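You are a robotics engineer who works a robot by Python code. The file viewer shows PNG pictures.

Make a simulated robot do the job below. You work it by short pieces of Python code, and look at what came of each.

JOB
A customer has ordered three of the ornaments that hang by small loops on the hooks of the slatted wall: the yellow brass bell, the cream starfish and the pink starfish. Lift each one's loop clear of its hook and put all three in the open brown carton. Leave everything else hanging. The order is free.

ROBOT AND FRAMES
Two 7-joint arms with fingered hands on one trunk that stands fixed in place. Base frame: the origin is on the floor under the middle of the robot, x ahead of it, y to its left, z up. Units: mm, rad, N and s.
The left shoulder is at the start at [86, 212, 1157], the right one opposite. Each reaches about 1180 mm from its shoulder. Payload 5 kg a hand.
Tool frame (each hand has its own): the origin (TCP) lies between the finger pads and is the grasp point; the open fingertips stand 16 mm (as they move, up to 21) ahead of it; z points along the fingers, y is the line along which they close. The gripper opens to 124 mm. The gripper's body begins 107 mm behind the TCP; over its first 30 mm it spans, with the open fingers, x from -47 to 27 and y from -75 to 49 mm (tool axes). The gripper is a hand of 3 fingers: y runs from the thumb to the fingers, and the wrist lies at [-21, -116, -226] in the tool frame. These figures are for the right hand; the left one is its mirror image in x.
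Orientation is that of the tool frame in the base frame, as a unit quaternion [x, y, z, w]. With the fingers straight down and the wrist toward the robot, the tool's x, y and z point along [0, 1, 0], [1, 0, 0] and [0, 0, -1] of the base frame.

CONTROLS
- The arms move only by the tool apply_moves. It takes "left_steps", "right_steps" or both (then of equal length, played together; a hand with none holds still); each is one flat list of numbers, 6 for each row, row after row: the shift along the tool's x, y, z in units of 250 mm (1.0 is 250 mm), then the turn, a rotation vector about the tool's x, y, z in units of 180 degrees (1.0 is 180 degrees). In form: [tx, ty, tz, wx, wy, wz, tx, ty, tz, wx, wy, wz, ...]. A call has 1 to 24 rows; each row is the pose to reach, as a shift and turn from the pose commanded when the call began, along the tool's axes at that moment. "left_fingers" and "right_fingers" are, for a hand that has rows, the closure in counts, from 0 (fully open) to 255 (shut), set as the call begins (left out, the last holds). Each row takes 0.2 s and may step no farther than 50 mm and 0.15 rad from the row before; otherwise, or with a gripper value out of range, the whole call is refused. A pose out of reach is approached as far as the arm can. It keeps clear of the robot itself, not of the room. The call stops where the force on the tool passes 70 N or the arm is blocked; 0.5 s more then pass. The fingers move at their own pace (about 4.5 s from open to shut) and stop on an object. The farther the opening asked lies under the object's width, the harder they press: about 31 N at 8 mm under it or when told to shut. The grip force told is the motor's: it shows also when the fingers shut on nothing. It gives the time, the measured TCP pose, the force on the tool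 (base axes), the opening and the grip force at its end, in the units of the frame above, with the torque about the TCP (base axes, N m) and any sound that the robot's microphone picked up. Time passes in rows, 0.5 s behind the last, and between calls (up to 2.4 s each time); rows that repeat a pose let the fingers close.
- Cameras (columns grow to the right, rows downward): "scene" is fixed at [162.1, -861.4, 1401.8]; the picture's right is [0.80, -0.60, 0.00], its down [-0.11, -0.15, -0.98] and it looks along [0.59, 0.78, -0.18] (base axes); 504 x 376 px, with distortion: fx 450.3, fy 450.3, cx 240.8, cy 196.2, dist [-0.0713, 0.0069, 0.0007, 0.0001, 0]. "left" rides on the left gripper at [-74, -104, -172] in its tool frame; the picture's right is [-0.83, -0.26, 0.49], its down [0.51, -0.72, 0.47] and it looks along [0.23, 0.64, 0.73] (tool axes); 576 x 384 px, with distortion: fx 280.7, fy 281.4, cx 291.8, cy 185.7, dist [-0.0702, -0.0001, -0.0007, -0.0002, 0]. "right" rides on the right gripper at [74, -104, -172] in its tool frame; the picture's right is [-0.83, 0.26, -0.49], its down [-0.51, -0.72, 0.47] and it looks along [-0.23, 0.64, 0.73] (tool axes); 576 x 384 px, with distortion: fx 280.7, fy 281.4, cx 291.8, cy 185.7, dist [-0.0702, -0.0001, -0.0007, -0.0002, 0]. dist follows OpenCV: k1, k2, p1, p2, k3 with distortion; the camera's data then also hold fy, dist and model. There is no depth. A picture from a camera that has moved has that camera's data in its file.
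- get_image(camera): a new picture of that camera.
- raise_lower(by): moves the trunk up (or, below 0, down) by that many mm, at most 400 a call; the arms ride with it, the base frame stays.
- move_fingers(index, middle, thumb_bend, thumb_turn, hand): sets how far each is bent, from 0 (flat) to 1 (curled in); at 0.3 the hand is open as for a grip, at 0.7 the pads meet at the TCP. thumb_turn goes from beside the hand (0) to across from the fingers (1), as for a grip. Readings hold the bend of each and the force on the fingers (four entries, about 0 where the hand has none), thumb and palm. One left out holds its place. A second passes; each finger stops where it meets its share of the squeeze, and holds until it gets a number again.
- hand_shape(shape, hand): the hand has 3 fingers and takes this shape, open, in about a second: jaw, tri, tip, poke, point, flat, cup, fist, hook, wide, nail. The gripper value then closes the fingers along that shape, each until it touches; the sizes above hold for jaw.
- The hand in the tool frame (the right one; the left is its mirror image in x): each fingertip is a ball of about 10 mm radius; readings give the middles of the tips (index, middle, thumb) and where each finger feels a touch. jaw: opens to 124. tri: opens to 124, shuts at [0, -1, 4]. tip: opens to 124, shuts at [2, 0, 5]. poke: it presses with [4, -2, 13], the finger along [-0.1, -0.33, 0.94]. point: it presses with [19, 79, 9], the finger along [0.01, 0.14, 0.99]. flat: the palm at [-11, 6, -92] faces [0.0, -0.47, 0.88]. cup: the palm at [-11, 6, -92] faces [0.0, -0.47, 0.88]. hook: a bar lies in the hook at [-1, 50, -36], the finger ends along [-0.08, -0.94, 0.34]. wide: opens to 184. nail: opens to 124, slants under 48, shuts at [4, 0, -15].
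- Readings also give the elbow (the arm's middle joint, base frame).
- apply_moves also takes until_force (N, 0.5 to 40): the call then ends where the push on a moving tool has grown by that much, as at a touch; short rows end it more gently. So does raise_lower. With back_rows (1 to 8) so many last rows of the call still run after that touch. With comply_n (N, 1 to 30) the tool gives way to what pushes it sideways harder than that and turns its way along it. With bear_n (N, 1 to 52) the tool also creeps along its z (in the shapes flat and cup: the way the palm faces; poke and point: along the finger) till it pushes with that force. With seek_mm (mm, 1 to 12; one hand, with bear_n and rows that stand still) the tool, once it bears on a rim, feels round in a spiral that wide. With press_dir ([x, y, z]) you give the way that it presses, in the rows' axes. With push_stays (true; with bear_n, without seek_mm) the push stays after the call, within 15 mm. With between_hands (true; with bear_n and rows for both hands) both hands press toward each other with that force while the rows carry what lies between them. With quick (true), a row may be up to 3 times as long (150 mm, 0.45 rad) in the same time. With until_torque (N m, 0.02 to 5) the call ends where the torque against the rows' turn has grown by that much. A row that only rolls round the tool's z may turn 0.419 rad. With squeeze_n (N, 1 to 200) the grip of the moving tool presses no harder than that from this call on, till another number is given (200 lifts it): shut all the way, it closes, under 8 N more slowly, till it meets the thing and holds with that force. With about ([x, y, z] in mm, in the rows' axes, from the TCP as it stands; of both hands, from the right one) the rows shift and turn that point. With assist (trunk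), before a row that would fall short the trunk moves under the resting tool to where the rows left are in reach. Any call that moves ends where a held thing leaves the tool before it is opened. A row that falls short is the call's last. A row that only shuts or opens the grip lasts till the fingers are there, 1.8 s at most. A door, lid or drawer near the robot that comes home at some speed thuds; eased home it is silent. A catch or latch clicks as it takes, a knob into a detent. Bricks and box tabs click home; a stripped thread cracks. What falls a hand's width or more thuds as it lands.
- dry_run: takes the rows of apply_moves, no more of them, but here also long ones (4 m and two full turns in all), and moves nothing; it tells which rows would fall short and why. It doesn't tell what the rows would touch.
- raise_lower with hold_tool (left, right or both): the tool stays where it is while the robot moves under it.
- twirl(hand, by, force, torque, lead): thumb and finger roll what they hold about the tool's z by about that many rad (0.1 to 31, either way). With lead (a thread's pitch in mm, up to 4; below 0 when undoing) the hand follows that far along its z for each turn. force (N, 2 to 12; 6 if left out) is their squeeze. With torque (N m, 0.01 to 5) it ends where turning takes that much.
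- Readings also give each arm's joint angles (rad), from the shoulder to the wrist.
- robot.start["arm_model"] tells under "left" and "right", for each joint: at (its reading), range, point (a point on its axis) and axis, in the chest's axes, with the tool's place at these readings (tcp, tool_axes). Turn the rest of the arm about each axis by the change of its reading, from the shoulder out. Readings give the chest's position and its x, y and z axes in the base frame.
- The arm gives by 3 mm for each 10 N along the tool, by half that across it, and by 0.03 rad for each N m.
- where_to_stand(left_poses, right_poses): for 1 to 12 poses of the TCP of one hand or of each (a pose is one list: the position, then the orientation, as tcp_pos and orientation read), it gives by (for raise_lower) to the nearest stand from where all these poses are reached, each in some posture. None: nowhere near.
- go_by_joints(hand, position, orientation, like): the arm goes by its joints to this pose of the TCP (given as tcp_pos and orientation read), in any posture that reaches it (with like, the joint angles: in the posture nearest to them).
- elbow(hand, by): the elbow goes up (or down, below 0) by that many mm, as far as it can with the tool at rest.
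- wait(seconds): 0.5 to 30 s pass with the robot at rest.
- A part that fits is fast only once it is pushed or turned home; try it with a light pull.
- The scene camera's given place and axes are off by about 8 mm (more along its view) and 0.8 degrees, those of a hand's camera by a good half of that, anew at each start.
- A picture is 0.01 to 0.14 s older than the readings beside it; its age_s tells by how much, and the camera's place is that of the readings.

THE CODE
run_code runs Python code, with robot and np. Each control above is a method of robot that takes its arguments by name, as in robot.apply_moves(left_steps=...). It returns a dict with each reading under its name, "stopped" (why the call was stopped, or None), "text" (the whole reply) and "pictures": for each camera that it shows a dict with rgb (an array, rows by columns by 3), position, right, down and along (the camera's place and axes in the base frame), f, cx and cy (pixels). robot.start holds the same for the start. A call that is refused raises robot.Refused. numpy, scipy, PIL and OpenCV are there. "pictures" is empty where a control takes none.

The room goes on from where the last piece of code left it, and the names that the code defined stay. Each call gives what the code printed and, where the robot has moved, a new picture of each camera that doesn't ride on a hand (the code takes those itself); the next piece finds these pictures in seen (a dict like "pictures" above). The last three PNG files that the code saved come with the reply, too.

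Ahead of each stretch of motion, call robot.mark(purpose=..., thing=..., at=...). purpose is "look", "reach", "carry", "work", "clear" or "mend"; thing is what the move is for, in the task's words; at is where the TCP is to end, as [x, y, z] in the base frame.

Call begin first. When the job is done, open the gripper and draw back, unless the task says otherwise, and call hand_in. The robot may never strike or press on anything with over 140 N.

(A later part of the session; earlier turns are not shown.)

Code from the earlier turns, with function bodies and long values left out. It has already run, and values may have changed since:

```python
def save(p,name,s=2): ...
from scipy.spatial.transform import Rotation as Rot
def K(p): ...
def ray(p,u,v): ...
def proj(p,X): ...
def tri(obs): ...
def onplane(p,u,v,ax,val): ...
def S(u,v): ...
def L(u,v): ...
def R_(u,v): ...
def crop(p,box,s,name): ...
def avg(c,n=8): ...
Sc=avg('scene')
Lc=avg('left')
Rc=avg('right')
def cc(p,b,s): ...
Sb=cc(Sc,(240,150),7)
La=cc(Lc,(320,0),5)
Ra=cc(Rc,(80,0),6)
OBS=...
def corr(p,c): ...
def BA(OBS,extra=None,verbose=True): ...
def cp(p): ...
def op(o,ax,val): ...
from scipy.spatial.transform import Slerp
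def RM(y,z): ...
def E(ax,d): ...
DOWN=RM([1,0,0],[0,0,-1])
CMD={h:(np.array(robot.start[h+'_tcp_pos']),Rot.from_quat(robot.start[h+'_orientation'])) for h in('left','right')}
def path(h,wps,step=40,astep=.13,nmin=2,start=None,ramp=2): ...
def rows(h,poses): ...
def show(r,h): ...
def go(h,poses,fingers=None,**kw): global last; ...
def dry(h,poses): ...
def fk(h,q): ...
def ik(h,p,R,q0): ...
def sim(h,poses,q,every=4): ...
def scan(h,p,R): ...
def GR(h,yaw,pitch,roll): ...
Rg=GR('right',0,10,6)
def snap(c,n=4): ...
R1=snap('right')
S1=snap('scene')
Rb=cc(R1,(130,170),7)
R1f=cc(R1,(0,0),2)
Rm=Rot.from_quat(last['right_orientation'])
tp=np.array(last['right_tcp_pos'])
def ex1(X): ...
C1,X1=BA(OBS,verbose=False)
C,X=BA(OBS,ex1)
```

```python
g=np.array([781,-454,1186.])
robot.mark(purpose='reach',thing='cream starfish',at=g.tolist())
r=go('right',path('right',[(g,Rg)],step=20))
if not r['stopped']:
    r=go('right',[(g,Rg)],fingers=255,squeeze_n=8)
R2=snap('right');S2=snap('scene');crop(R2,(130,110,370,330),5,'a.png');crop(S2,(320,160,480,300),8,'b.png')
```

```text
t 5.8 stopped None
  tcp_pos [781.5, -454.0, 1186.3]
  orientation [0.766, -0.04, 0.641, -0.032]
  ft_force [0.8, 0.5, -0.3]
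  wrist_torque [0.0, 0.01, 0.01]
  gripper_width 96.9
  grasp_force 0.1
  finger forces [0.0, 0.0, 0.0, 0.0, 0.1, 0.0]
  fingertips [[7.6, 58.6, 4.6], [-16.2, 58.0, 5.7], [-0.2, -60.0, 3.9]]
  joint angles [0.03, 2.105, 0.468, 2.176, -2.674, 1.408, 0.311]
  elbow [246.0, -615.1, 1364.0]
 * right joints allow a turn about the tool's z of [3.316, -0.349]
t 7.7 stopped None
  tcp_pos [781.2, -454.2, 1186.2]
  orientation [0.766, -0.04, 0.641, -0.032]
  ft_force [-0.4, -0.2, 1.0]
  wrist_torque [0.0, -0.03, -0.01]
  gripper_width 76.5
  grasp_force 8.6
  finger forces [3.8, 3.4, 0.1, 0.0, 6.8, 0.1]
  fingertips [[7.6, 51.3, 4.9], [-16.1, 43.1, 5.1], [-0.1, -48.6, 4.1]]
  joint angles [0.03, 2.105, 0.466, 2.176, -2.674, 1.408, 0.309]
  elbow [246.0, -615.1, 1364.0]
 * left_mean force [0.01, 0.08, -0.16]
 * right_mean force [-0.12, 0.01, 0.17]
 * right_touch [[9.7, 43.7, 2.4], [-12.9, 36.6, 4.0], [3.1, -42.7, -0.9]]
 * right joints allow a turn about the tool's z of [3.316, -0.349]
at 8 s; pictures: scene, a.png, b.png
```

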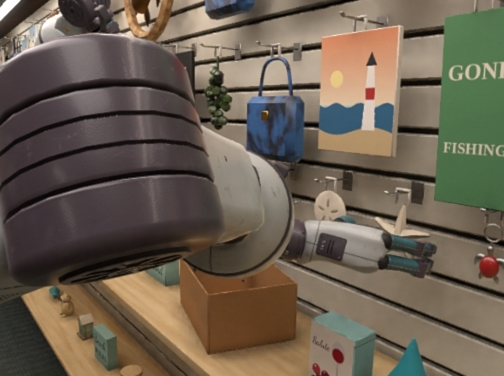

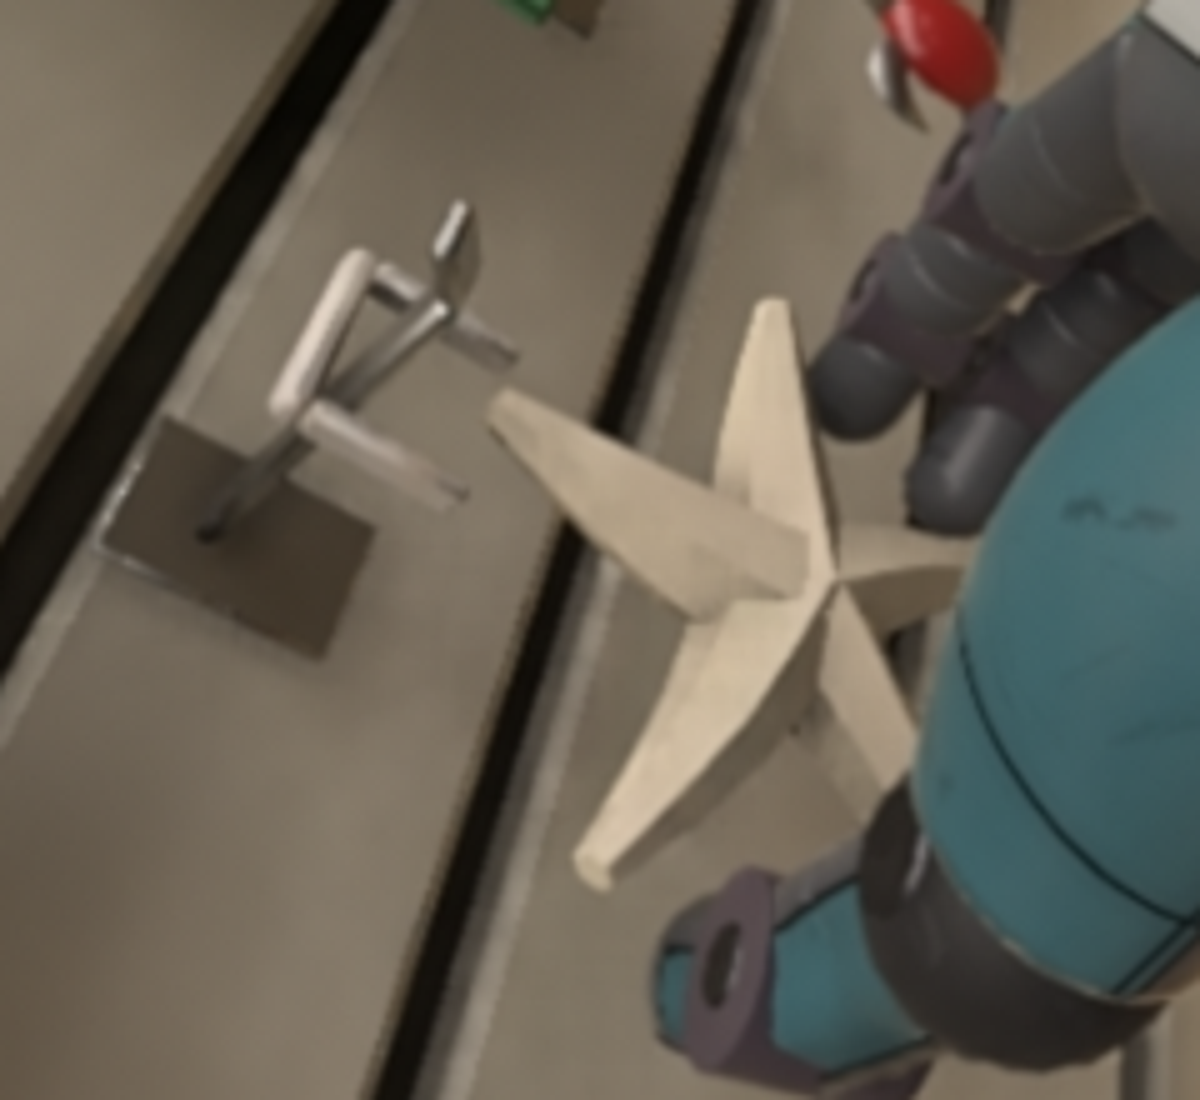

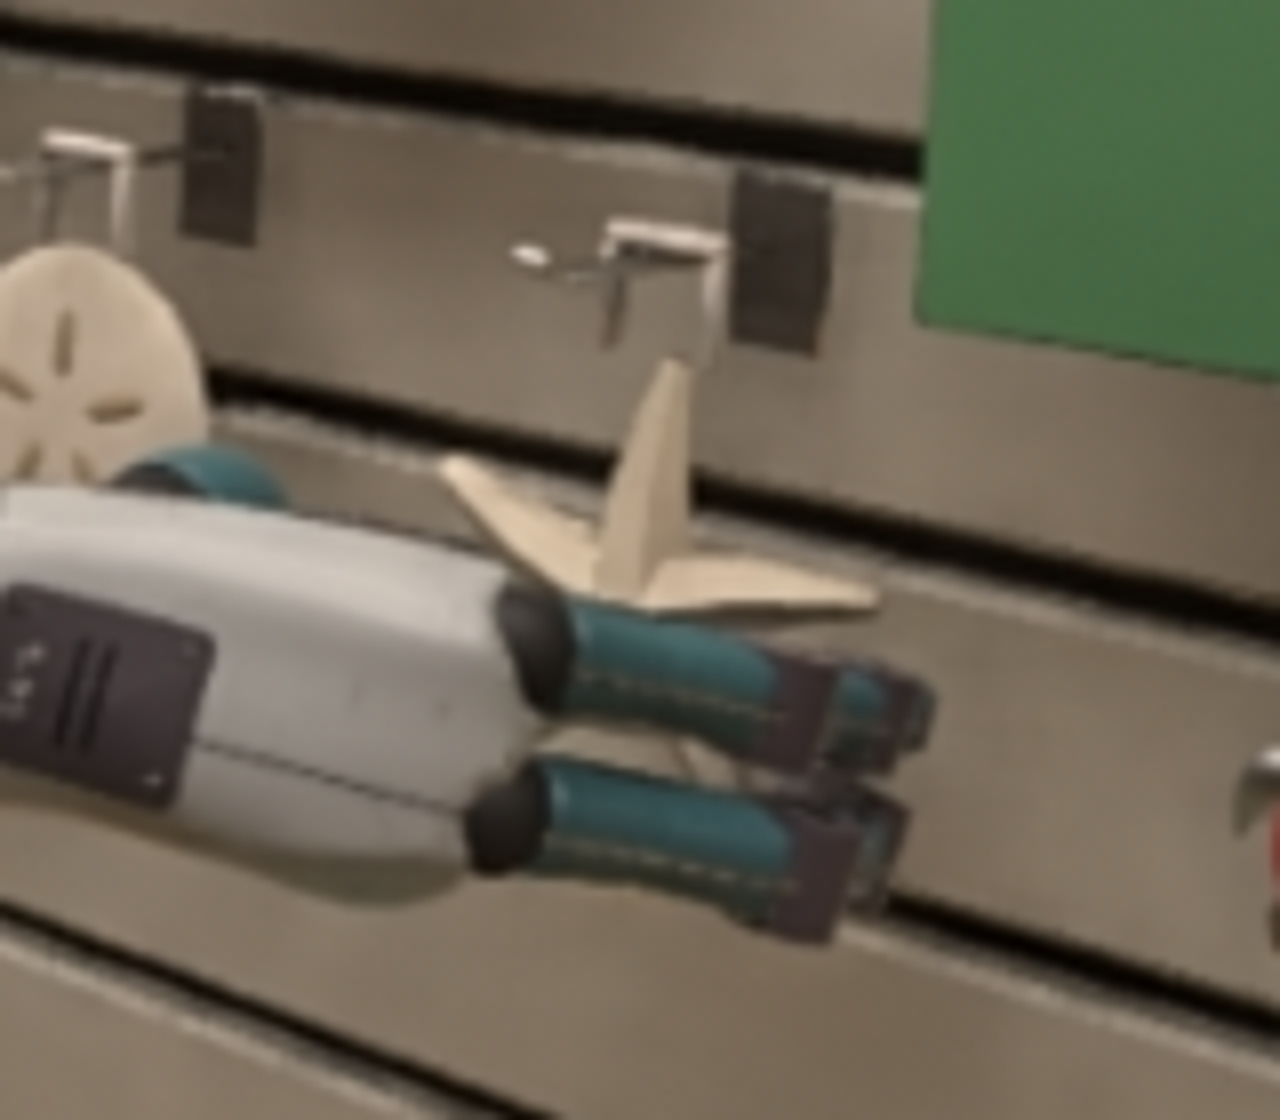

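```python
Rd=cc(R2,(130,110),5);Se=cc(S2,(320,160),8)
OBS['stip'].append(Rd(463,207));OBS['plTL'].append(Rd(103,545));OBS['plBL'].append(Rd(318,660))
OBS['plTR']=[Rb(155,365),Rd(167,415)]
OBS.pop('boxNL')
C,X=BA(OBS,ex1,False)
for k in('btip','dtip','stip','sTL','sTR','sc','bTL','bTR'):print(k,X[k])
def T3(*o): return tri([(cp(p),u,v) for p,u,v in o])
for n,o in dict(TL=(Rd(286,403),Se(612,228)),TR=(Rd(358,263),Se(720,243)),top=(Rd(500,405),Se(675,363)),l=(Rd(593,872),Se(447,465)),r=(Rd(770,302),Se(875,598))).items():print(n,*T3(*o))
```

```text
btip [ 741.8 -153.2 1273.1]
dtip [ 740.9 -303.4 1272.5]
stip [ 739.1 -453.7 1271.7]
sTL [ 782.8 -441.4 1270.1]
sTR [ 781.4 -465.6 1270.7]
sc [ 770.2 -453.1 1193.5]
bTL [ 782.  -141.6 1270.2]
bTR [ 783.9 -163.6 1270.4]
TL [ 779.5 -446.4 1272. ] [0.1 0.1]
TR [ 780.4 -470.5 1272.2] [0.2 0.2]
top [ 780.1 -462.6 1246.9] [0. 0.]
l [ 779.4 -409.7 1215.1] [0.5 0.5]
r [ 781.5 -509.2 1209.1] [0.4 0.4]
at 8 s; pictures: none, as the robot has not moved
```

```python
g2=g+[-8,4,10]
robot.mark(purpose='work',thing='cream starfish: lift its loop clear of the hook',at=(g+[-70,4,10]).tolist())
r=go('right',[(g+[0,1,3],Rg),(g+[-2,3,8],Rg),(g2,Rg)])
R3=snap('right');S3=snap('scene');crop(R3,(130,110,370,330),5,'a.png');crop(S3,(320,160,480,300),8,'b.png')
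```

```text
t 8.7 stopped None
  tcp_pos [772.5, -451.3, 1196.9]
  orientation [0.766, -0.04, 0.641, -0.032]
  ft_force [0.5, -0.1, -0.7]
  wrist_torque [-0.02, -0.03, -0.01]
  gripper_width 76.5
  grasp_force 7.8
  finger forces [3.9, 3.7, 0.0, 0.0, 7.2, 0.0]
  fingertips [[7.6, 51.3, 4.9], [-16.1, 43.1, 5.1], [-0.1, -48.6, 4.1]]
  joint angles [0.058, 2.1, 0.468, 2.196, -2.655, 1.422, 0.293]
  elbow [237.9, -615.7, 1364.4]
 * right_touch [[9.7, 44.0, 2.3], [-13.1, 37.5, 4.4], [2.1, -42.1, -0.9]]
 * right joints allow a turn about the tool's z of [3.316, -0.349]
at 9 s; pictures: scene, a.png, b.png
```

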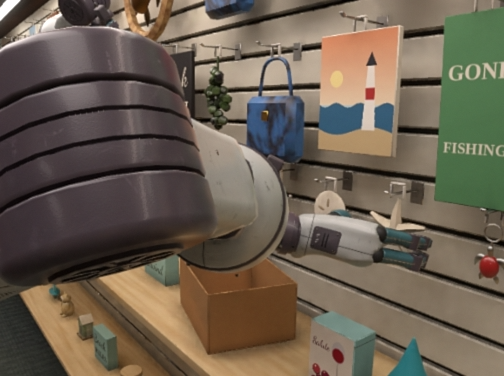

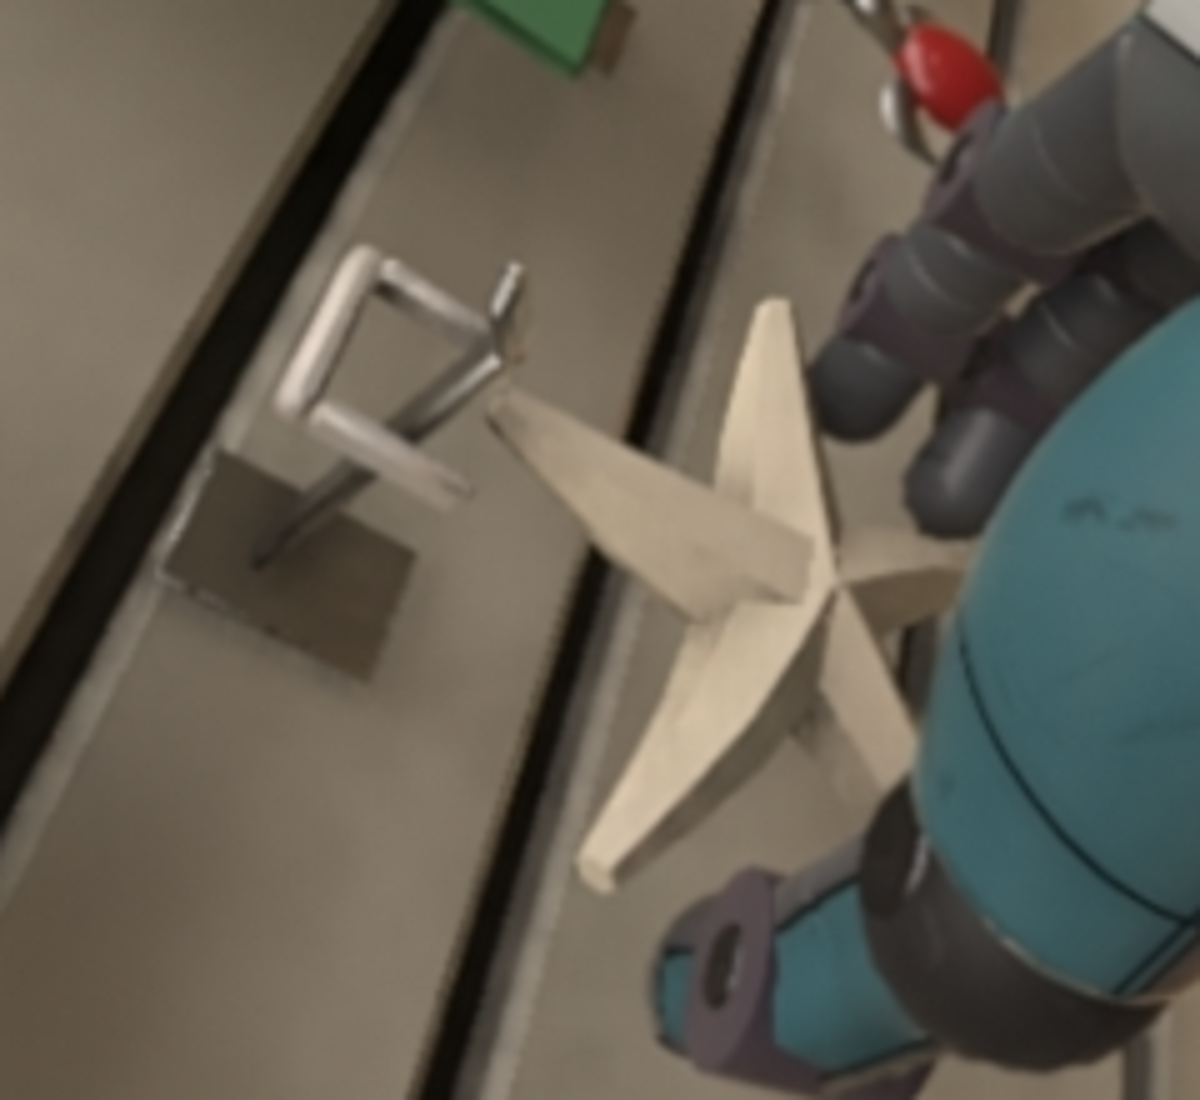

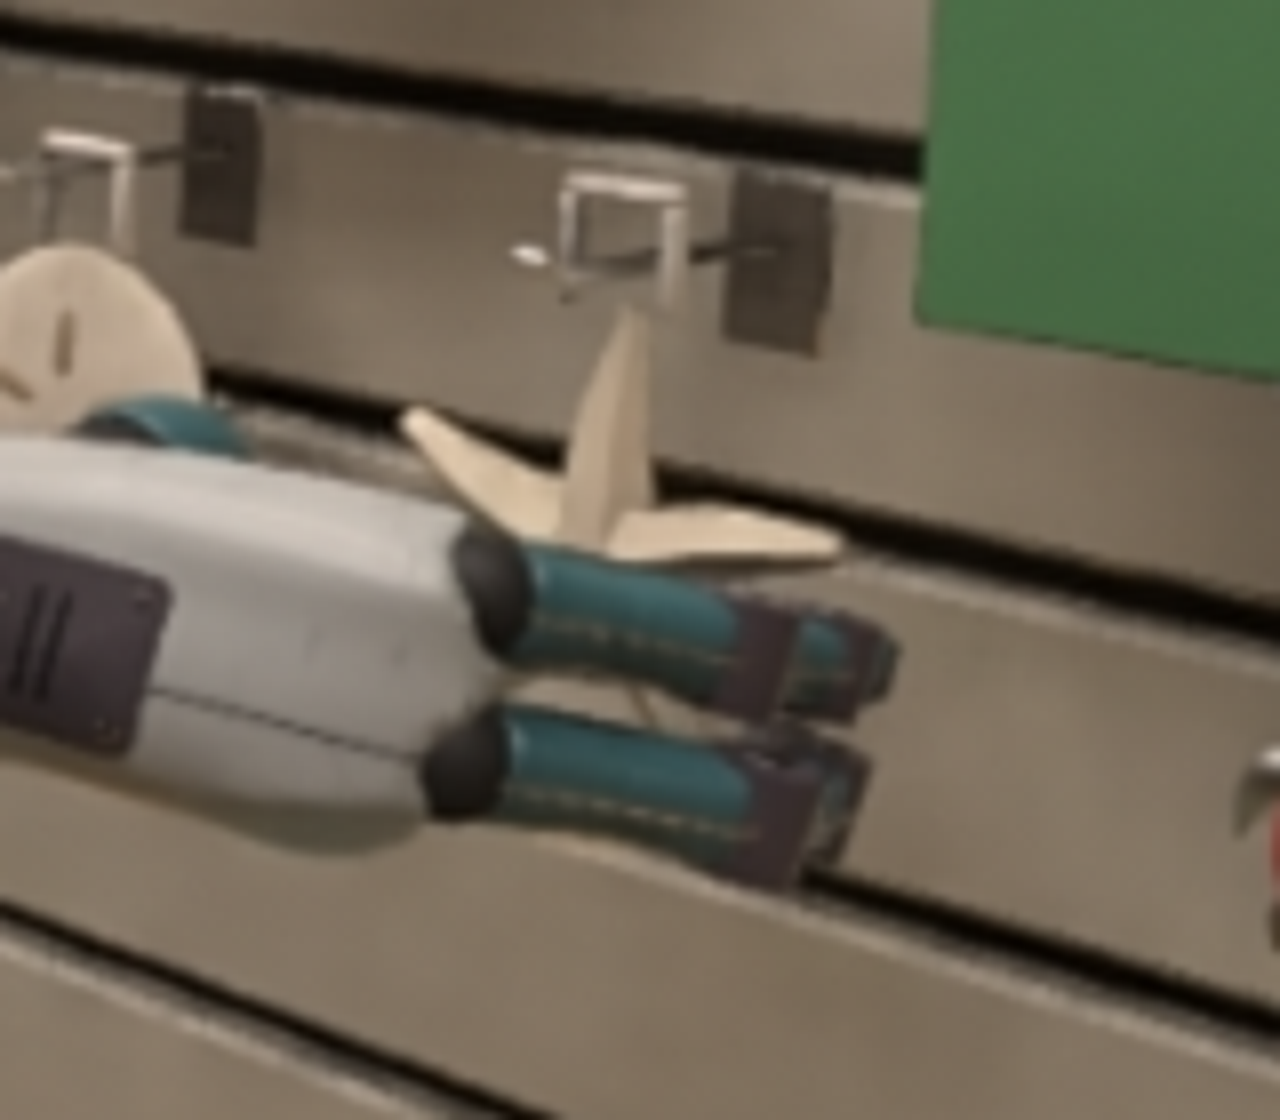

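```python
g3=g+[-62,4,10]
r=go('right',path('right',[(g3,Rg)],step=12,ramp=1),until_force=3)
R3=snap('right');S3=snap('scene');crop(R3,(130,110,370,330),4,'a.png');crop(S3,(300,160,460,300),7,'b.png')
for k in('cFL','cFR','cNL','cNR','cNRb','cNLb'):print(k,X[k])
```

```text
t 11.2 stopped None
  tcp_pos [718.4, -449.5, 1197.7]
  orientation [0.766, -0.04, 0.641, -0.032]
  ft_force [0.7, 0.3, -1.1]
  wrist_torque [0.0, -0.01, 0.03]
  gripper_width 76.5
  grasp_force 8.1
  finger forces [3.9, 3.7, 0.0, 0.0, 7.2, 0.0]
  fingertips [[7.6, 51.3, 4.9], [-16.1, 43.1, 5.1], [-0.1, -48.6, 4.1]]
  joint angles [0.171, 2.002, 0.41, 2.325, -2.674, 1.492, 0.244]
  elbow [197.5, -640.4, 1338.3]
 * right_touch [[9.9, 43.1, 1.1], [-12.5, 36.7, 4.2], [2.3, -42.1, -0.8]]
 * right joints allow a turn about the tool's z of [6.283, -0.175]
cFL [ 798.1  -47.7 1066.6]
cFR [ 729.  -273.7 1066.9]
cNL [ 629.5    3.3 1066.5]
cNR [ 561.2 -222.3 1067. ]
cNRb [ 561.7 -222.4  951.1]
cNLb [628.5   4.  950.9]
at 11 s; pictures: scene, a.png, b.png
```

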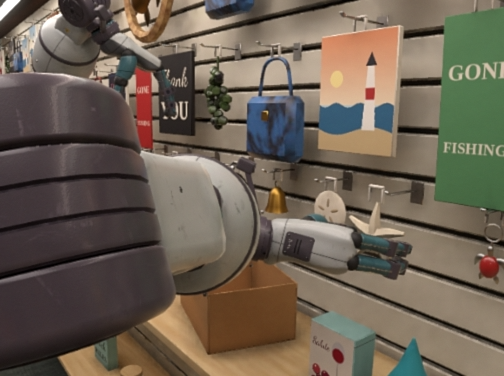

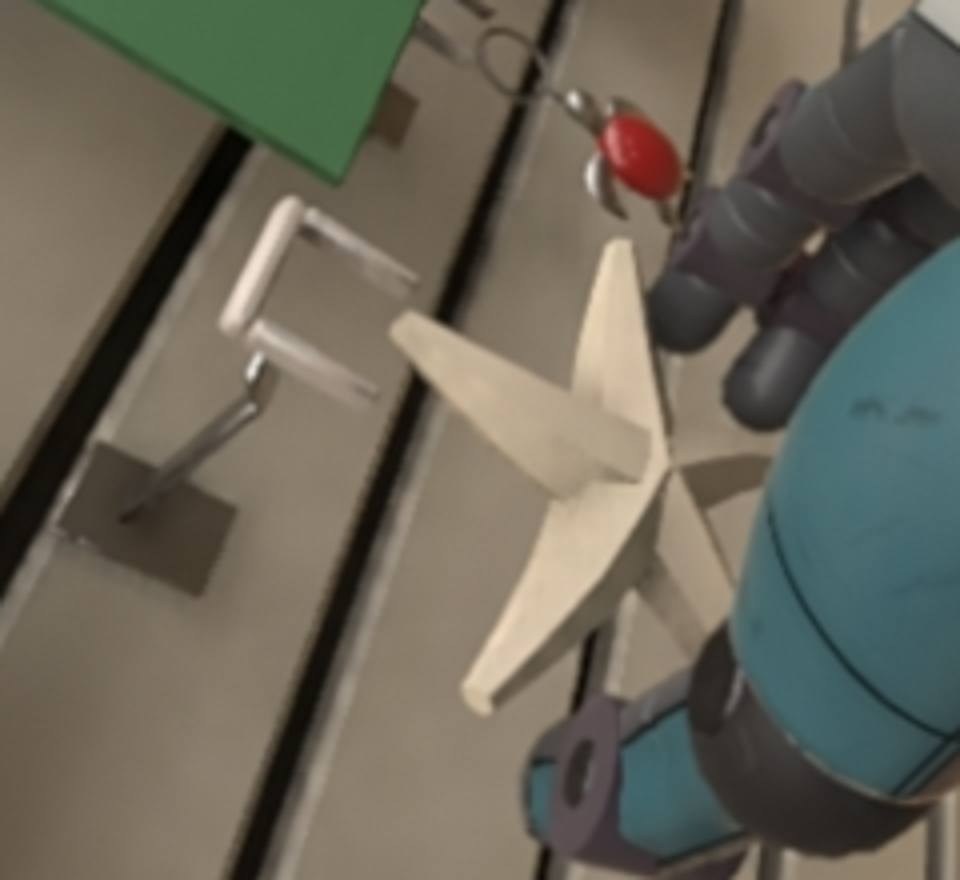

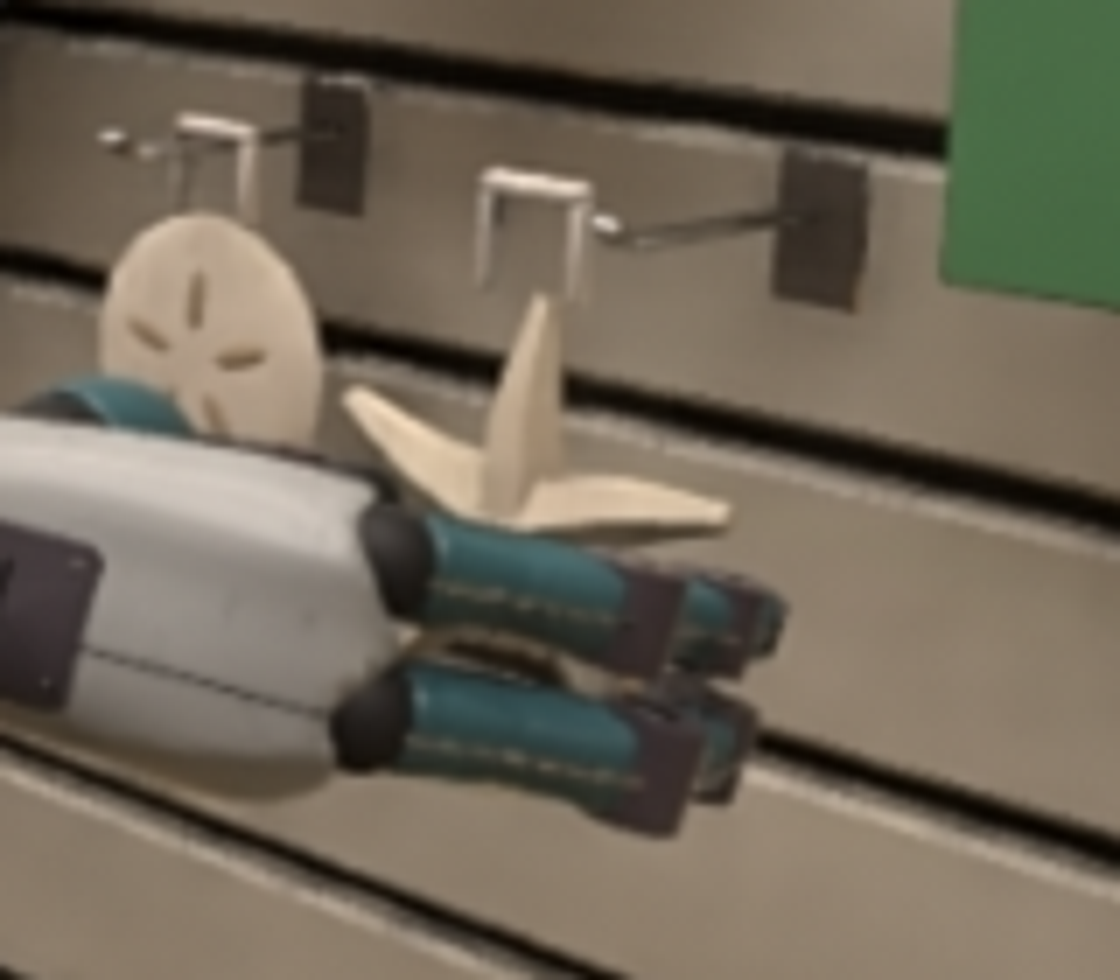

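```python
Rp=E('z',-28)*DOWN;pl=np.array([659.,-181,972])
mid=Slerp([0,1],Rot.concatenate([Rg,Rp]))
pa=path('right',[([690,-400,1195],mid(.22)),([662,-220,1150],mid(.85)),([659,-181,1100],Rp)],step=30,astep=.12)
t=robot.dry_run(right_steps=rows('right',pa+[(pl,Rp)]))['text'];print(len(pa),t)
if t.startswith('every'):
    robot.mark(purpose='carry',thing='cream starfish',at=pl.tolist())
    r=go('right',pa)
    R4=snap('right');S4=snap('scene');save(R4,'a.png',2);crop(S4,(150,170,350,370),6,'b.png')
```

```text
17 every row is in reach
right fingertips at the last pose, as now bent (base frame): [[708.0, -198.0, 967.0], [691.0, -216.0, 967.0], [616.0, -158.0, 968.0]]
t 15.0 stopped None
  tcp_pos [658.9, -182.0, 1100.9]
  orientation [0.858, 0.514, 0.001, 0.003]
  ft_force [0.2, 0.6, -0.7]
  wrist_torque [-0.02, -0.03, 0.03]
  gripper_width 76.4
  grasp_force 7.9
  finger forces [3.9, 3.3, 0.1, 0.0, 6.9, 0.0]
  fingertips [[7.6, 51.3, 4.9], [-16.1, 43.1, 5.1], [-0.1, -48.6, 4.1]]
  joint angles [-0.052, 2.417, 0.857, 2.169, -1.667, 1.319, -1.36]
  elbow [324.8, -508.5, 1449.6]
 * right_touch [[9.8, 44.6, 1.8], [-13.1, 37.4, 4.4], [2.9, -41.5, -1.1]]
 * right joints allow a turn about the tool's z of [1.222, -1.222]
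at 15 s; pictures: scene, a.png, b.png
```

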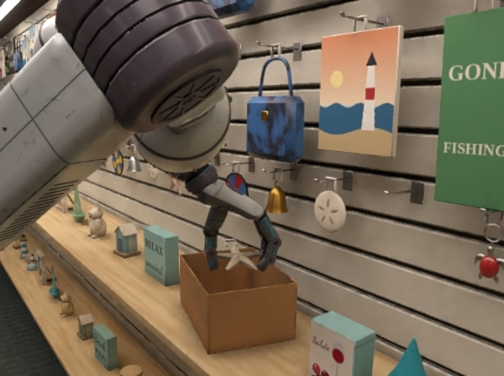

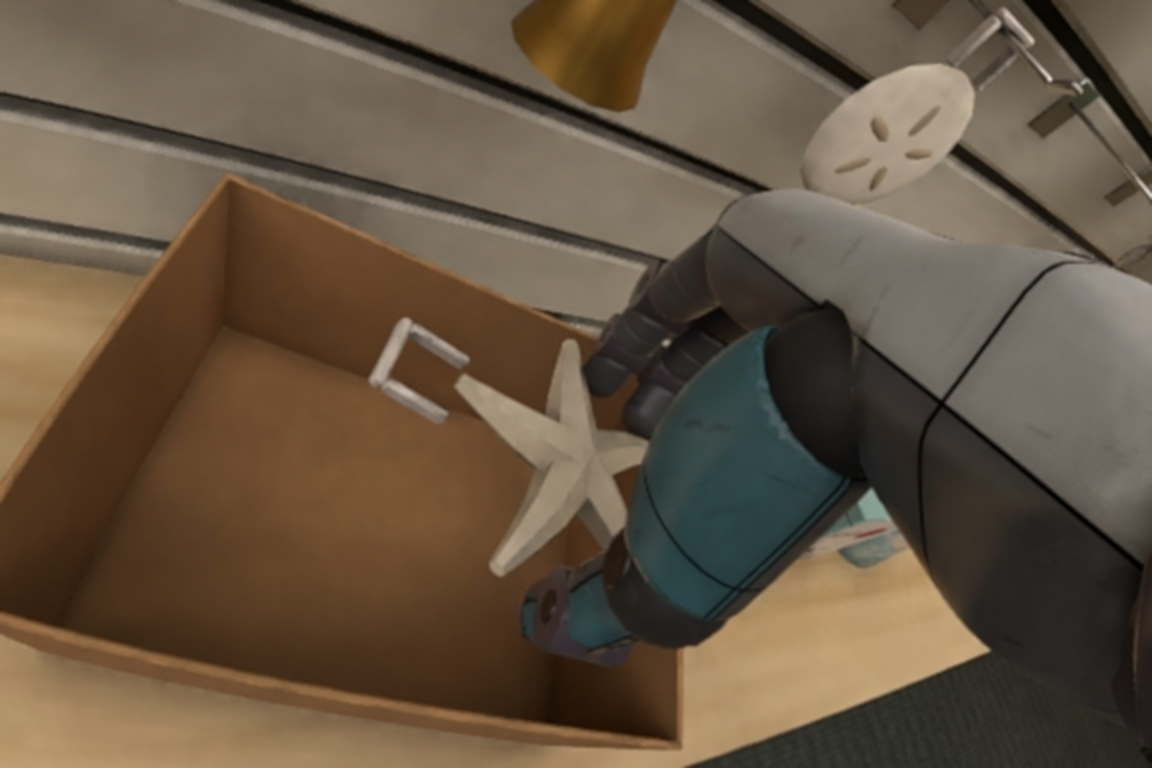

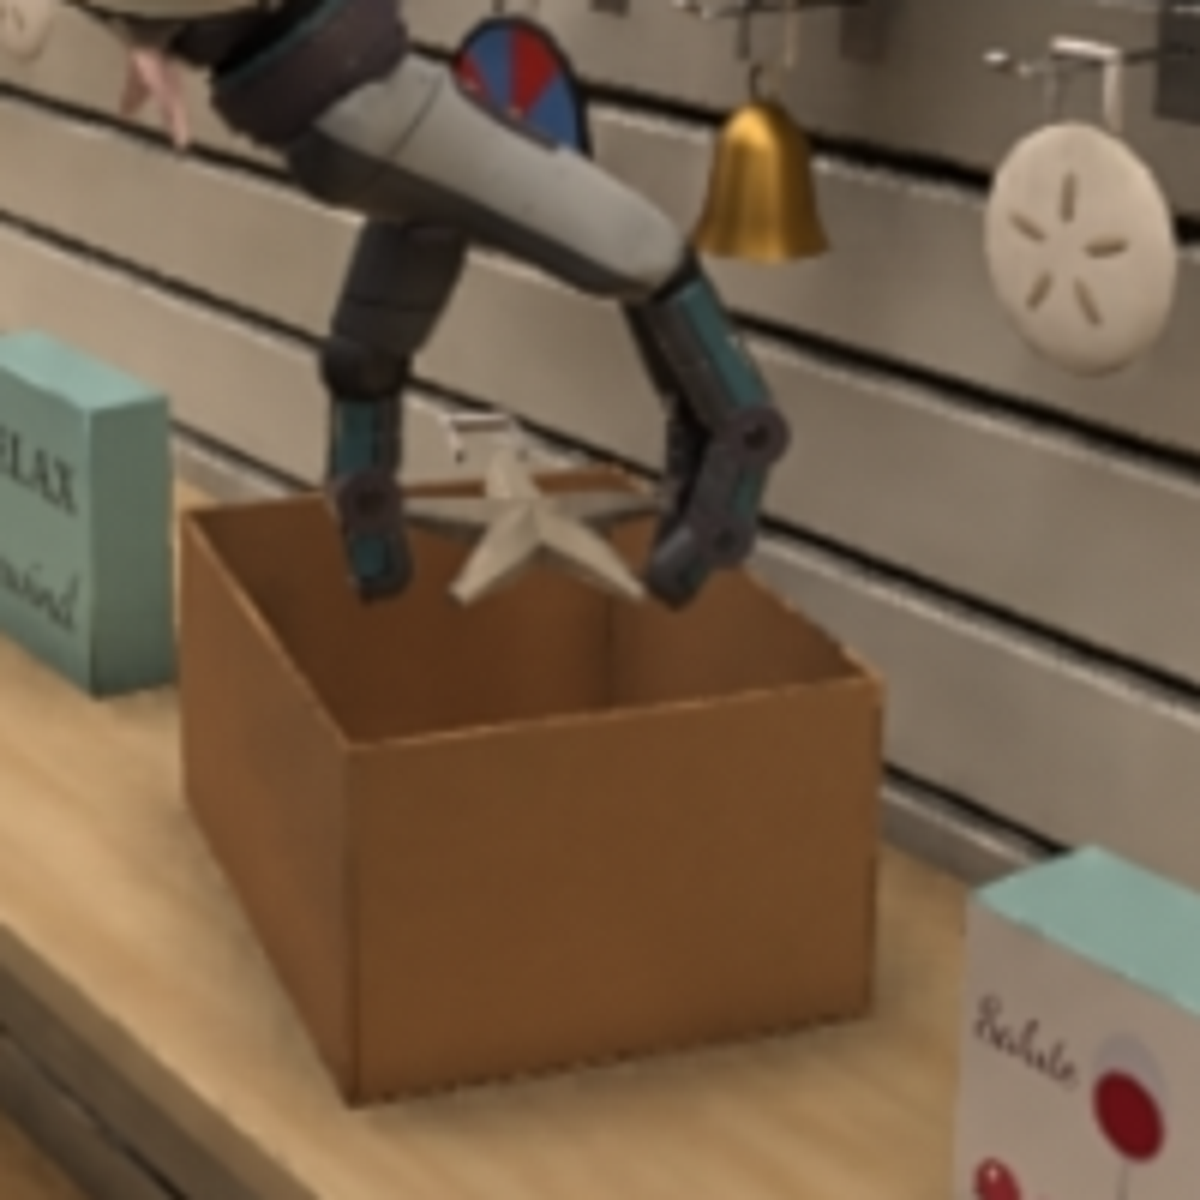

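```python
R4f=cc(R4,(0,0),2);S4c=cc(S4,(150,170),6)
OBS['cFL'].append(R4f(228,175));OBS['cNR']=[S4c(349,751),R_(289,451),R4f(681,748)];OBS['dollar'].append(R4f(893,148));OBS['dTL'].append(R4f(1003,11));OBS['dTR'].append(R4f(1030,41))
OBS['floorFL']=[Ra(305,762),R4f(224,325)];OBS['floorFR']=[La(1030,838),R_(383,372)];OBS.pop('floorFR')
C,X=BA(OBS,ex1)
cs=np.array([X[k] for k in('cFL','cFR','cNR','cNL')]);cen=cs.mean(0)
u=cs[0]+cs[3]-cs[1]-cs[2];u[2]=0;hu=np.linalg.norm(u)/4;u/=np.linalg.norm(u);v=np.cross(u,[0,0,1]);hv=(cs[0]+cs[1]-cs[2]-cs[3])@v/4
print(cen,u*100,hu,hv,(pl-cen)@u,(pl-cen)@v)
tp=np.array(last['right_tcp_pos'])
for n,o,xt in(('knuckle',S4c(790,437),-20),('thumb',S4c(320,362),0),('thumb2',S4c(338,505),0)):
    a,d=ray(cp(o[0]),*o[1:]);a=Rp.inv().apply(a-tp);d=Rp.inv().apply(d);print(n,a+d*(xt-a[0])/d[0])
print((proj(cp(S4),tp+Rp.apply(last['right_fingertips']))-[150,170]+.5)*6)
```

```text
scene [-0.4  5.9 -1.9] [-0.44, -0.41, -0.08]
left [ 0.9 -0.6 -7.3] [0.17, 0.12, 0.25]
right [1.7 2.7 0.8] [-0.09, 0.11, 0.12]
wheel [ 780.2   -3.4 1200.1] [0.2, 0.2, 0.2]
dollar [ 776.8 -302.5 1209. ] [0.3, 0.1, 0.3, 0.2]
dTL [ 783.  -291.5 1271.2] [0.2, 0.5, 0.5, 0.3]
dTR [ 782.2 -315.4 1271.2] [0.3, 0.8, 0.2]
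wTL [ 783.2    8.1 1271.5] [0.3, 0.1]
wTR [ 782.7  -14.9 1271.5] [0.7, 0.2]
bTL [ 782.7 -142.2 1271. ] [0.5, 0.2]
bTR [ 784.5 -164.2 1271.3] [0.3, 0.2]
btip [ 743.1 -153.4 1273.9] [0.2, 0.2]
dtip [ 742.  -303.2 1272.9] [0.4, 1.2]
cFL [ 800.1  -47.8 1068.4] [0.5, 0.2, 0.3, 0.3]
cFR [ 730.2 -273.4 1068.4] [0.4, 0.1, 0.3]
cNL [ 631.5    3.  1068.1] [0.1, 0.4, 0.9]
cNR [ 561.3 -223.  1068.7] [0.6, 0.8, 0.1]
cNRb [ 562.6 -223.   953.6] [0.2, 1.2]
cNLb [630.6   3.7 953. ] [0.5, 0.2, 0.6]
turtle [ 780.7  146.5 1189. ] [0.1, 0.1]
sun [ 766.7 -322.5 1448.1] [0.1, 0.1]
lhtop [ 767.3 -395.2 1487.8] [0.1, 0.0]
lhred [ 766.2 -394.9 1421.4] [0.1, 0.0]
picBL [ 766.3 -284.2 1324.8] [0.1, 0.1]
picTR [ 770.  -441.8 1521.1] [0.5, 0.3]
relaxFR [ 685.7  113.1 1079.1] [0.5, 0.3]
sTL [ 782.6 -441.5 1270.3] [0.0, 0.0]
sTR [ 781.3 -465.6 1270.8] [0.2, 0.1]
stop [ 781.6 -457.4 1246. ] [0.0, 0.0]
sl [ 782.9 -405.  1214.1] [0.4, 0.2]
sr [ 780.8 -504.1 1207.5] [0.5, 0.3]
sbr [ 780.2 -480.2 1150.2] [0.2, 0.1]
sc [ 770.2 -453.  1194.3] [0.5, 0.2]
stip [ 740.  -453.2 1271.6] [0.7, 2.8, 0.4]
sBL [ 781.8 -441.5 1246.7] [0.2, 0.1]
sBR [ 780.2 -464.7 1246.7] [0.2, 0.1]
plTL [ 830.1 -441.4 1278.1] [0.2, 1.5, 0.6]
plBL [ 831.2 -440.6 1242.6] [0.2, 1.4, 0.6]
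picBR [ 766.2 -442.2 1325. ] [1.0, 0.2]
turtle2 [ 781.  -603.2 1185.2] [0.6, 0.4]
greenBL [ 769.8 -519.7 1267. ] [0.3, 0.2]
boxFL [ 692.  -399.3 1068.1] [0.0, 0.5, 0.2]
plTR [ 840.4 -469.3 1278.2] [0.1, 0.1]
floorFL [798.3 -49.1 953.2] [0.1, 0.1]
[ 680.8 -135.3 1068.4] [29.6 95.5  0. ] 118.18779253800193 88.10456572533062 -50.07945588387042 -7.284829125588106
knuckle [-20.   82.  -40.9]
thumb [  0.  -67.6 -66.7]
thumb2 [  0.  -62.6 -18.6]
[[678.9 549.5]
 [668.5 575.3]
 [382.7 570.1]]
at 15 s; pictures: none, as the robot has not moved
```

```python
Rp=E('z',-21)*DOWN
def CT(a,b,z): p=cen+a*u+b*v;p[2]=z;return p
r=go('right',path('right',[(CT(-52,-8,1060),Rp),(CT(-54,-8,986),Rp)],step=22))
if not r['stopped'] and np.linalg.norm(r['right_ft_force'])<3:
    r=go('right',[(CT(-54,-8,z),Rp) for z in(982,978,975,973,971,969,967,965)],until_force=2)
R5=snap('right');save(R5,'a.png',2)
```

```text
t 17.0 stopped None
  tcp_pos [657.3, -183.8, 987.0]
  orientation [0.825, 0.566, 0.003, 0.001]
  ft_force [-0.7, 0.5, -0.2]
  wrist_torque [0.01, 0.0, 0.0]
  gripper_width 76.4
  grasp_force 8.4
  finger forces [4.1, 3.4, 0.0, 0.0, 6.9, 0.1]
  fingertips [[7.6, 51.3, 4.9], [-16.1, 43.1, 5.1], [-0.1, -48.6, 4.1]]
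  joint angles [-0.208, 2.389, 0.771, 2.257, -1.934, 1.19, -1.278]
  elbow [362.2, -522.1, 1402.8]
 * right_touch [[10.1, 44.3, 2.2], [-12.7, 37.1, 3.5], [2.9, -42.5, -1.0]]
 * right joints allow a turn about the tool's z of [5.061, -1.222]
t 19.1 stopped stopped in row 8 (right hand): the force on the tool changed by as much as was asked; the commanded pose now lies on the row's line, as far along as the tool got
  tcp_pos [658.0, -185.1, 969.4]
  orientation [0.825, 0.566, 0.003, 0.002]
  ft_force [-0.7, 0.4, 1.0]
  wrist_torque [-0.02, -0.08, 0.01]
  gripper_width 76.4
  grasp_force 8.0
  finger forces [3.8, 4.9, 0.0, 0.0, 7.0, 0.0]
  fingertips [[7.6, 51.3, 4.9], [-16.1, 43.1, 5.1], [-1.6, -48.7, 4.1]]
  joint angles [-0.269, 2.37, 0.803, 2.258, -1.983, 1.216, -1.267]
  elbow [371.3, -525.2, 1381.1]
 * right_touch [[10.2, 43.9, 1.4], [-12.8, 37.9, 6.6], [2.3, -41.3, -1.1]]
 * right joints allow a turn about the tool's z of [5.061, -1.222]
 * stopped in row 8 (right hand) the force on the tool changed by as much as was asked; the commanded pose now lies on the row's line, as far along as the tool got
at 19 s; pictures: scene, a.png
```

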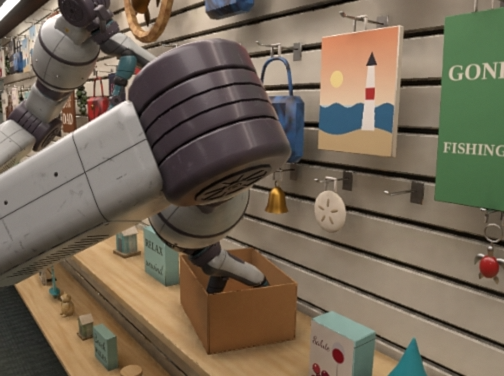

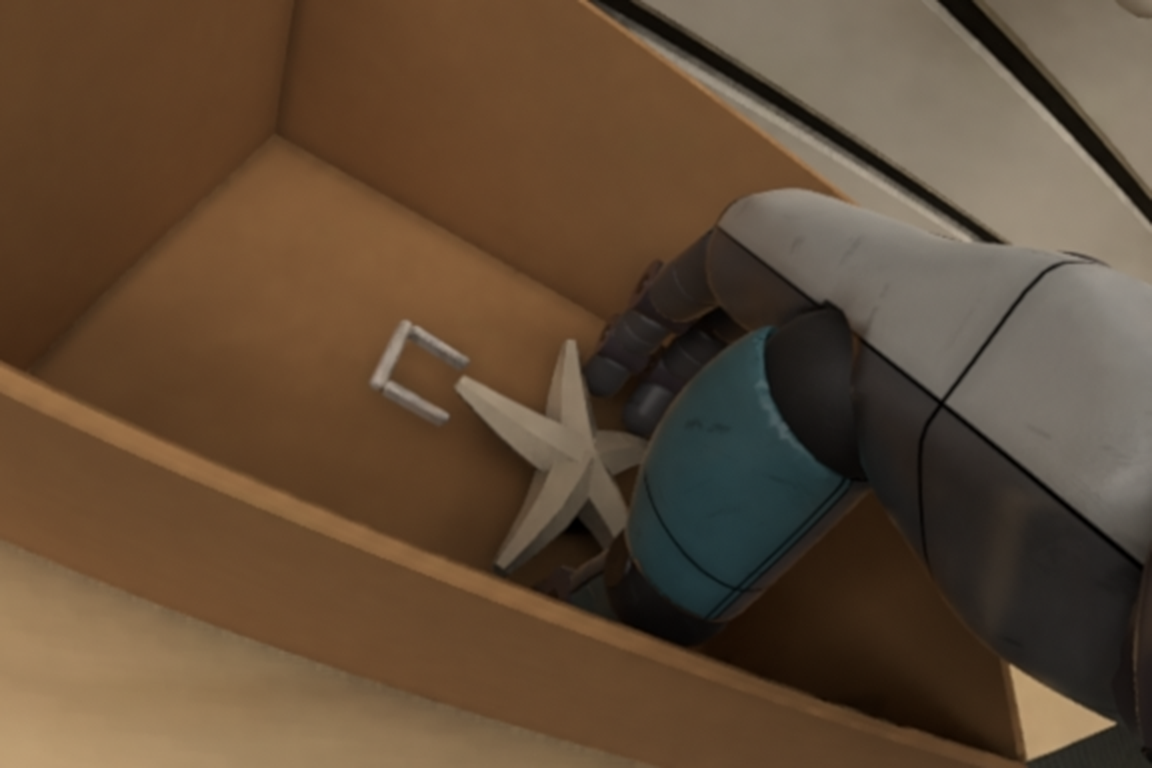

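```python
robot.mark(purpose='clear',thing='cream starfish',at=CT(-54,-8,1095).tolist())
p0=CMD['right'][0];CMD['right']=(p0,Rp)
r=go('right',[(p0+[0,0,1],Rp)],fingers=76)
R5=snap('right');save(R5,'a.png',2)
HP=np.array([[8,55,5],[-16,55,5],[15,75,-41],[-25,75,-41],[15,42,-95],[-25,42,-95],[0,-55,4],[0,-57,-66],[74,-104,-172]],float)
gb=np.array([783.5,-153,1207.])
for yaw,pitch in((20,15),(25,15),(30,15)):
    Rb_=GR('right',yaw,pitch,0);preb=gb-Rb_.apply([0,0,65]);mid=Slerp([0,1],Rot.concatenate([Rp,Rb_]))
    pa=path('right',[(CT(-54,-8,1085),Rp),([680,-188,1195],mid(.65)),(preb,Rb_)],step=35,astep=.13)
    print(yaw,pitch,len(pa));dry('right',pa+[(gb,Rb_),(gb+[0,0,12],Rb_),(gb+[-65,0,12],Rb_)])
    if yaw==25:
        for p,R in pa:
            W=p+R.apply(HP);print(p,W[W[:,0].argmax()],W[:,2].min().round())
```

```text
t 19.8 stopped None
  tcp_pos [658.1, -184.0, 970.6]
  orientation [0.825, 0.566, 0.002, 0.001]
  ft_force [-0.1, -0.1, -0.3]
  wrist_torque [-0.01, 0.02, 0.04]
  gripper_width 79.0
  grasp_force 0.0
  finger forces [0.4, 0.3, 0.0, 0.0, 0.7, 0.1]
  fingertips [[8.3, 51.4, 5.8], [-15.8, 44.5, 5.3], [-1.2, -52.0, 3.8]]
  joint angles [-0.267, 2.37, 0.803, 2.26, -1.979, 1.218, -1.267]
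  elbow [369.1, -528.3, 1380.8]
 * right_touch [[10.4, 44.2, 1.6], [-13.4, 37.4, 4.6], [3.4, -43.7, -0.5]]
 * right joints allow a turn about the tool's z of [5.061, -1.222]
20 15 18
every row is in reach
right fingertips at the last pose, as now bent (base frame): [[743.0, -202.0, 1225.0], [734.0, -197.0, 1202.0], [703.0, -102.0, 1216.0]]
25 15 17
every row is in reach
right fingertips at the last pose, as now bent (base frame): [[747.0, -199.0, 1225.0], [738.0, -195.0, 1202.0], [699.0, -103.0, 1216.0]]
[ 657.8 -185.   983.9] [ 733.2 -197.9 1024.9] 979.0
[ 657.4 -184.8 1010.4] [ 732.8 -197.7 1051.4] 1005.0
[ 657.2 -184.6 1047.2] [ 732.6 -197.5 1088.2] 1042.0
[ 657.2 -184.5 1077.1] [ 732.6 -197.4 1118.1] 1072.0
[ 657.4 -184.6 1098.8] [ 730.  -202.6 1142.8] 1093.0
[ 658.5 -185.  1117.8] [ 726.3 -210.7 1165.4] 1110.0
[ 660.6 -185.5 1134.8] [ 722.9 -219.1 1185. ] 1126.0
[ 663.4 -186.2 1149.9] [ 719.6 -227.3 1201.7] 1140.0
[ 666.9 -186.9 1163.4] [ 716.5 -235.3 1215.5] 1153.0
[ 670.9 -187.4 1175.4] [ 717.5 -217.1 1183.4] 1165.0
[ 675.5 -187.9 1186.2] [ 719.7 -220.8 1195. ] 1176.0
[ 680.4 -188.  1195.8] [ 722.  -224.1 1205.1] 1187.0
[ 688.  -187.2 1204.4] [ 726.7 -226.3 1213.7] 1194.0
[ 699.1 -185.2 1212.1] [ 734.8 -227.2 1220.9] 1200.0
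[ 712.3 -182.5 1218.6] [ 745.  -227.1 1226.5] 1204.0
[ 721.8 -180.5 1222.3] [ 752.3 -226.7 1229.2] 1206.0
[ 726.6 -179.5 1223.8] [ 756.1 -226.5 1230.3] 1207.0
30 15 17
every row is in reach
right fingertips at the last pose, as now bent (base frame): [[751.0, -197.0, 1225.0], [742.0, -193.0, 1202.0], [694.0, -105.0, 1216.0]]
at 20 s; pictures: scene, a.png
```

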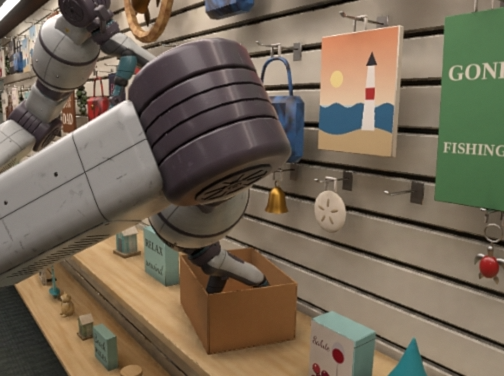

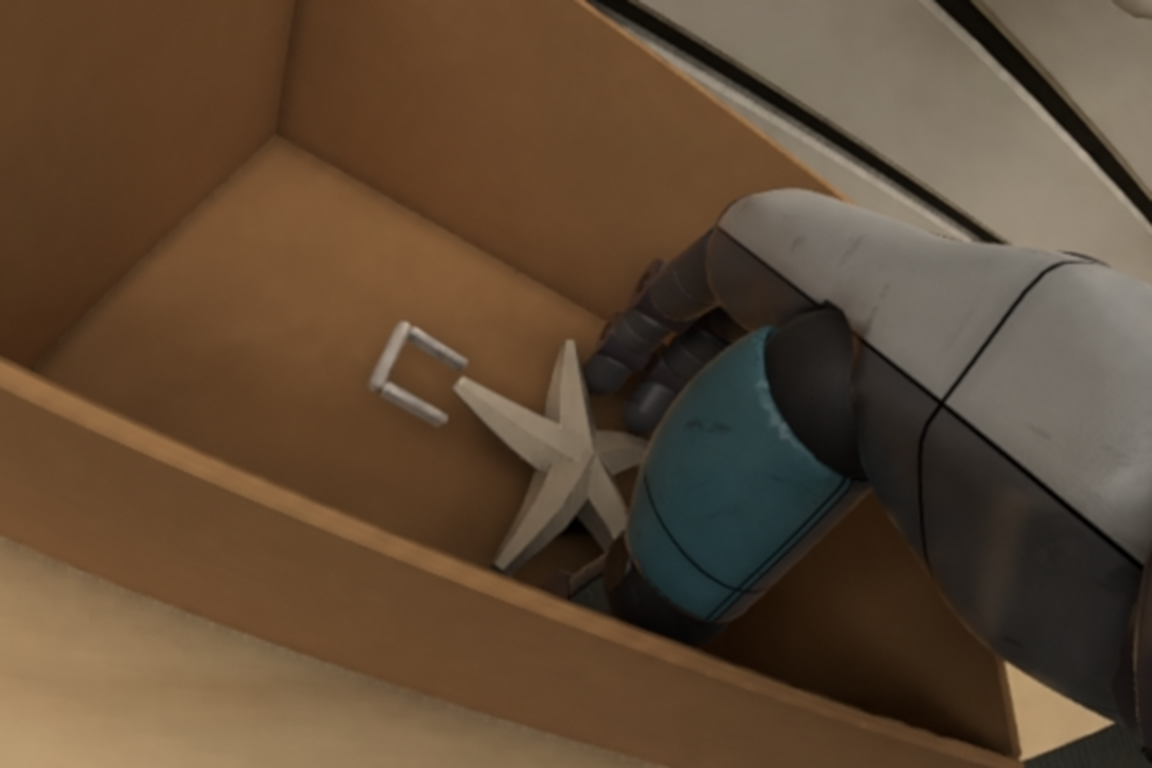

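```python
r=robot.get_image(camera='right');print(r['text'][:1800]);save(r['pictures']['right'],'a.png',2)
free=r.get('right_gripper_width',0)>84 and max(r['right_finger forces'])<.3
print(free)
if free:
    Rb_=GR('right',22,15,0);preb=gb-Rb_.apply([0,0,65]);mid=Slerp([0,1],Rot.concatenate([Rp,Rb_]))
    robot.mark(purpose='reach',thing='yellow brass bell',at=gb.tolist())
    r=go('right',path('right',[(CT(-54,-8,1085),Rp),([680,-188,1195],mid(.65)),(preb,Rb_)],step=33,astep=.13))
    R6=snap('right');S6=snap('scene');save(R6,'b.png',2);crop(R6,(130,170,330,330),7,'c.png')
```

```text
taken
False
at 20 s; pictures: a.png
```

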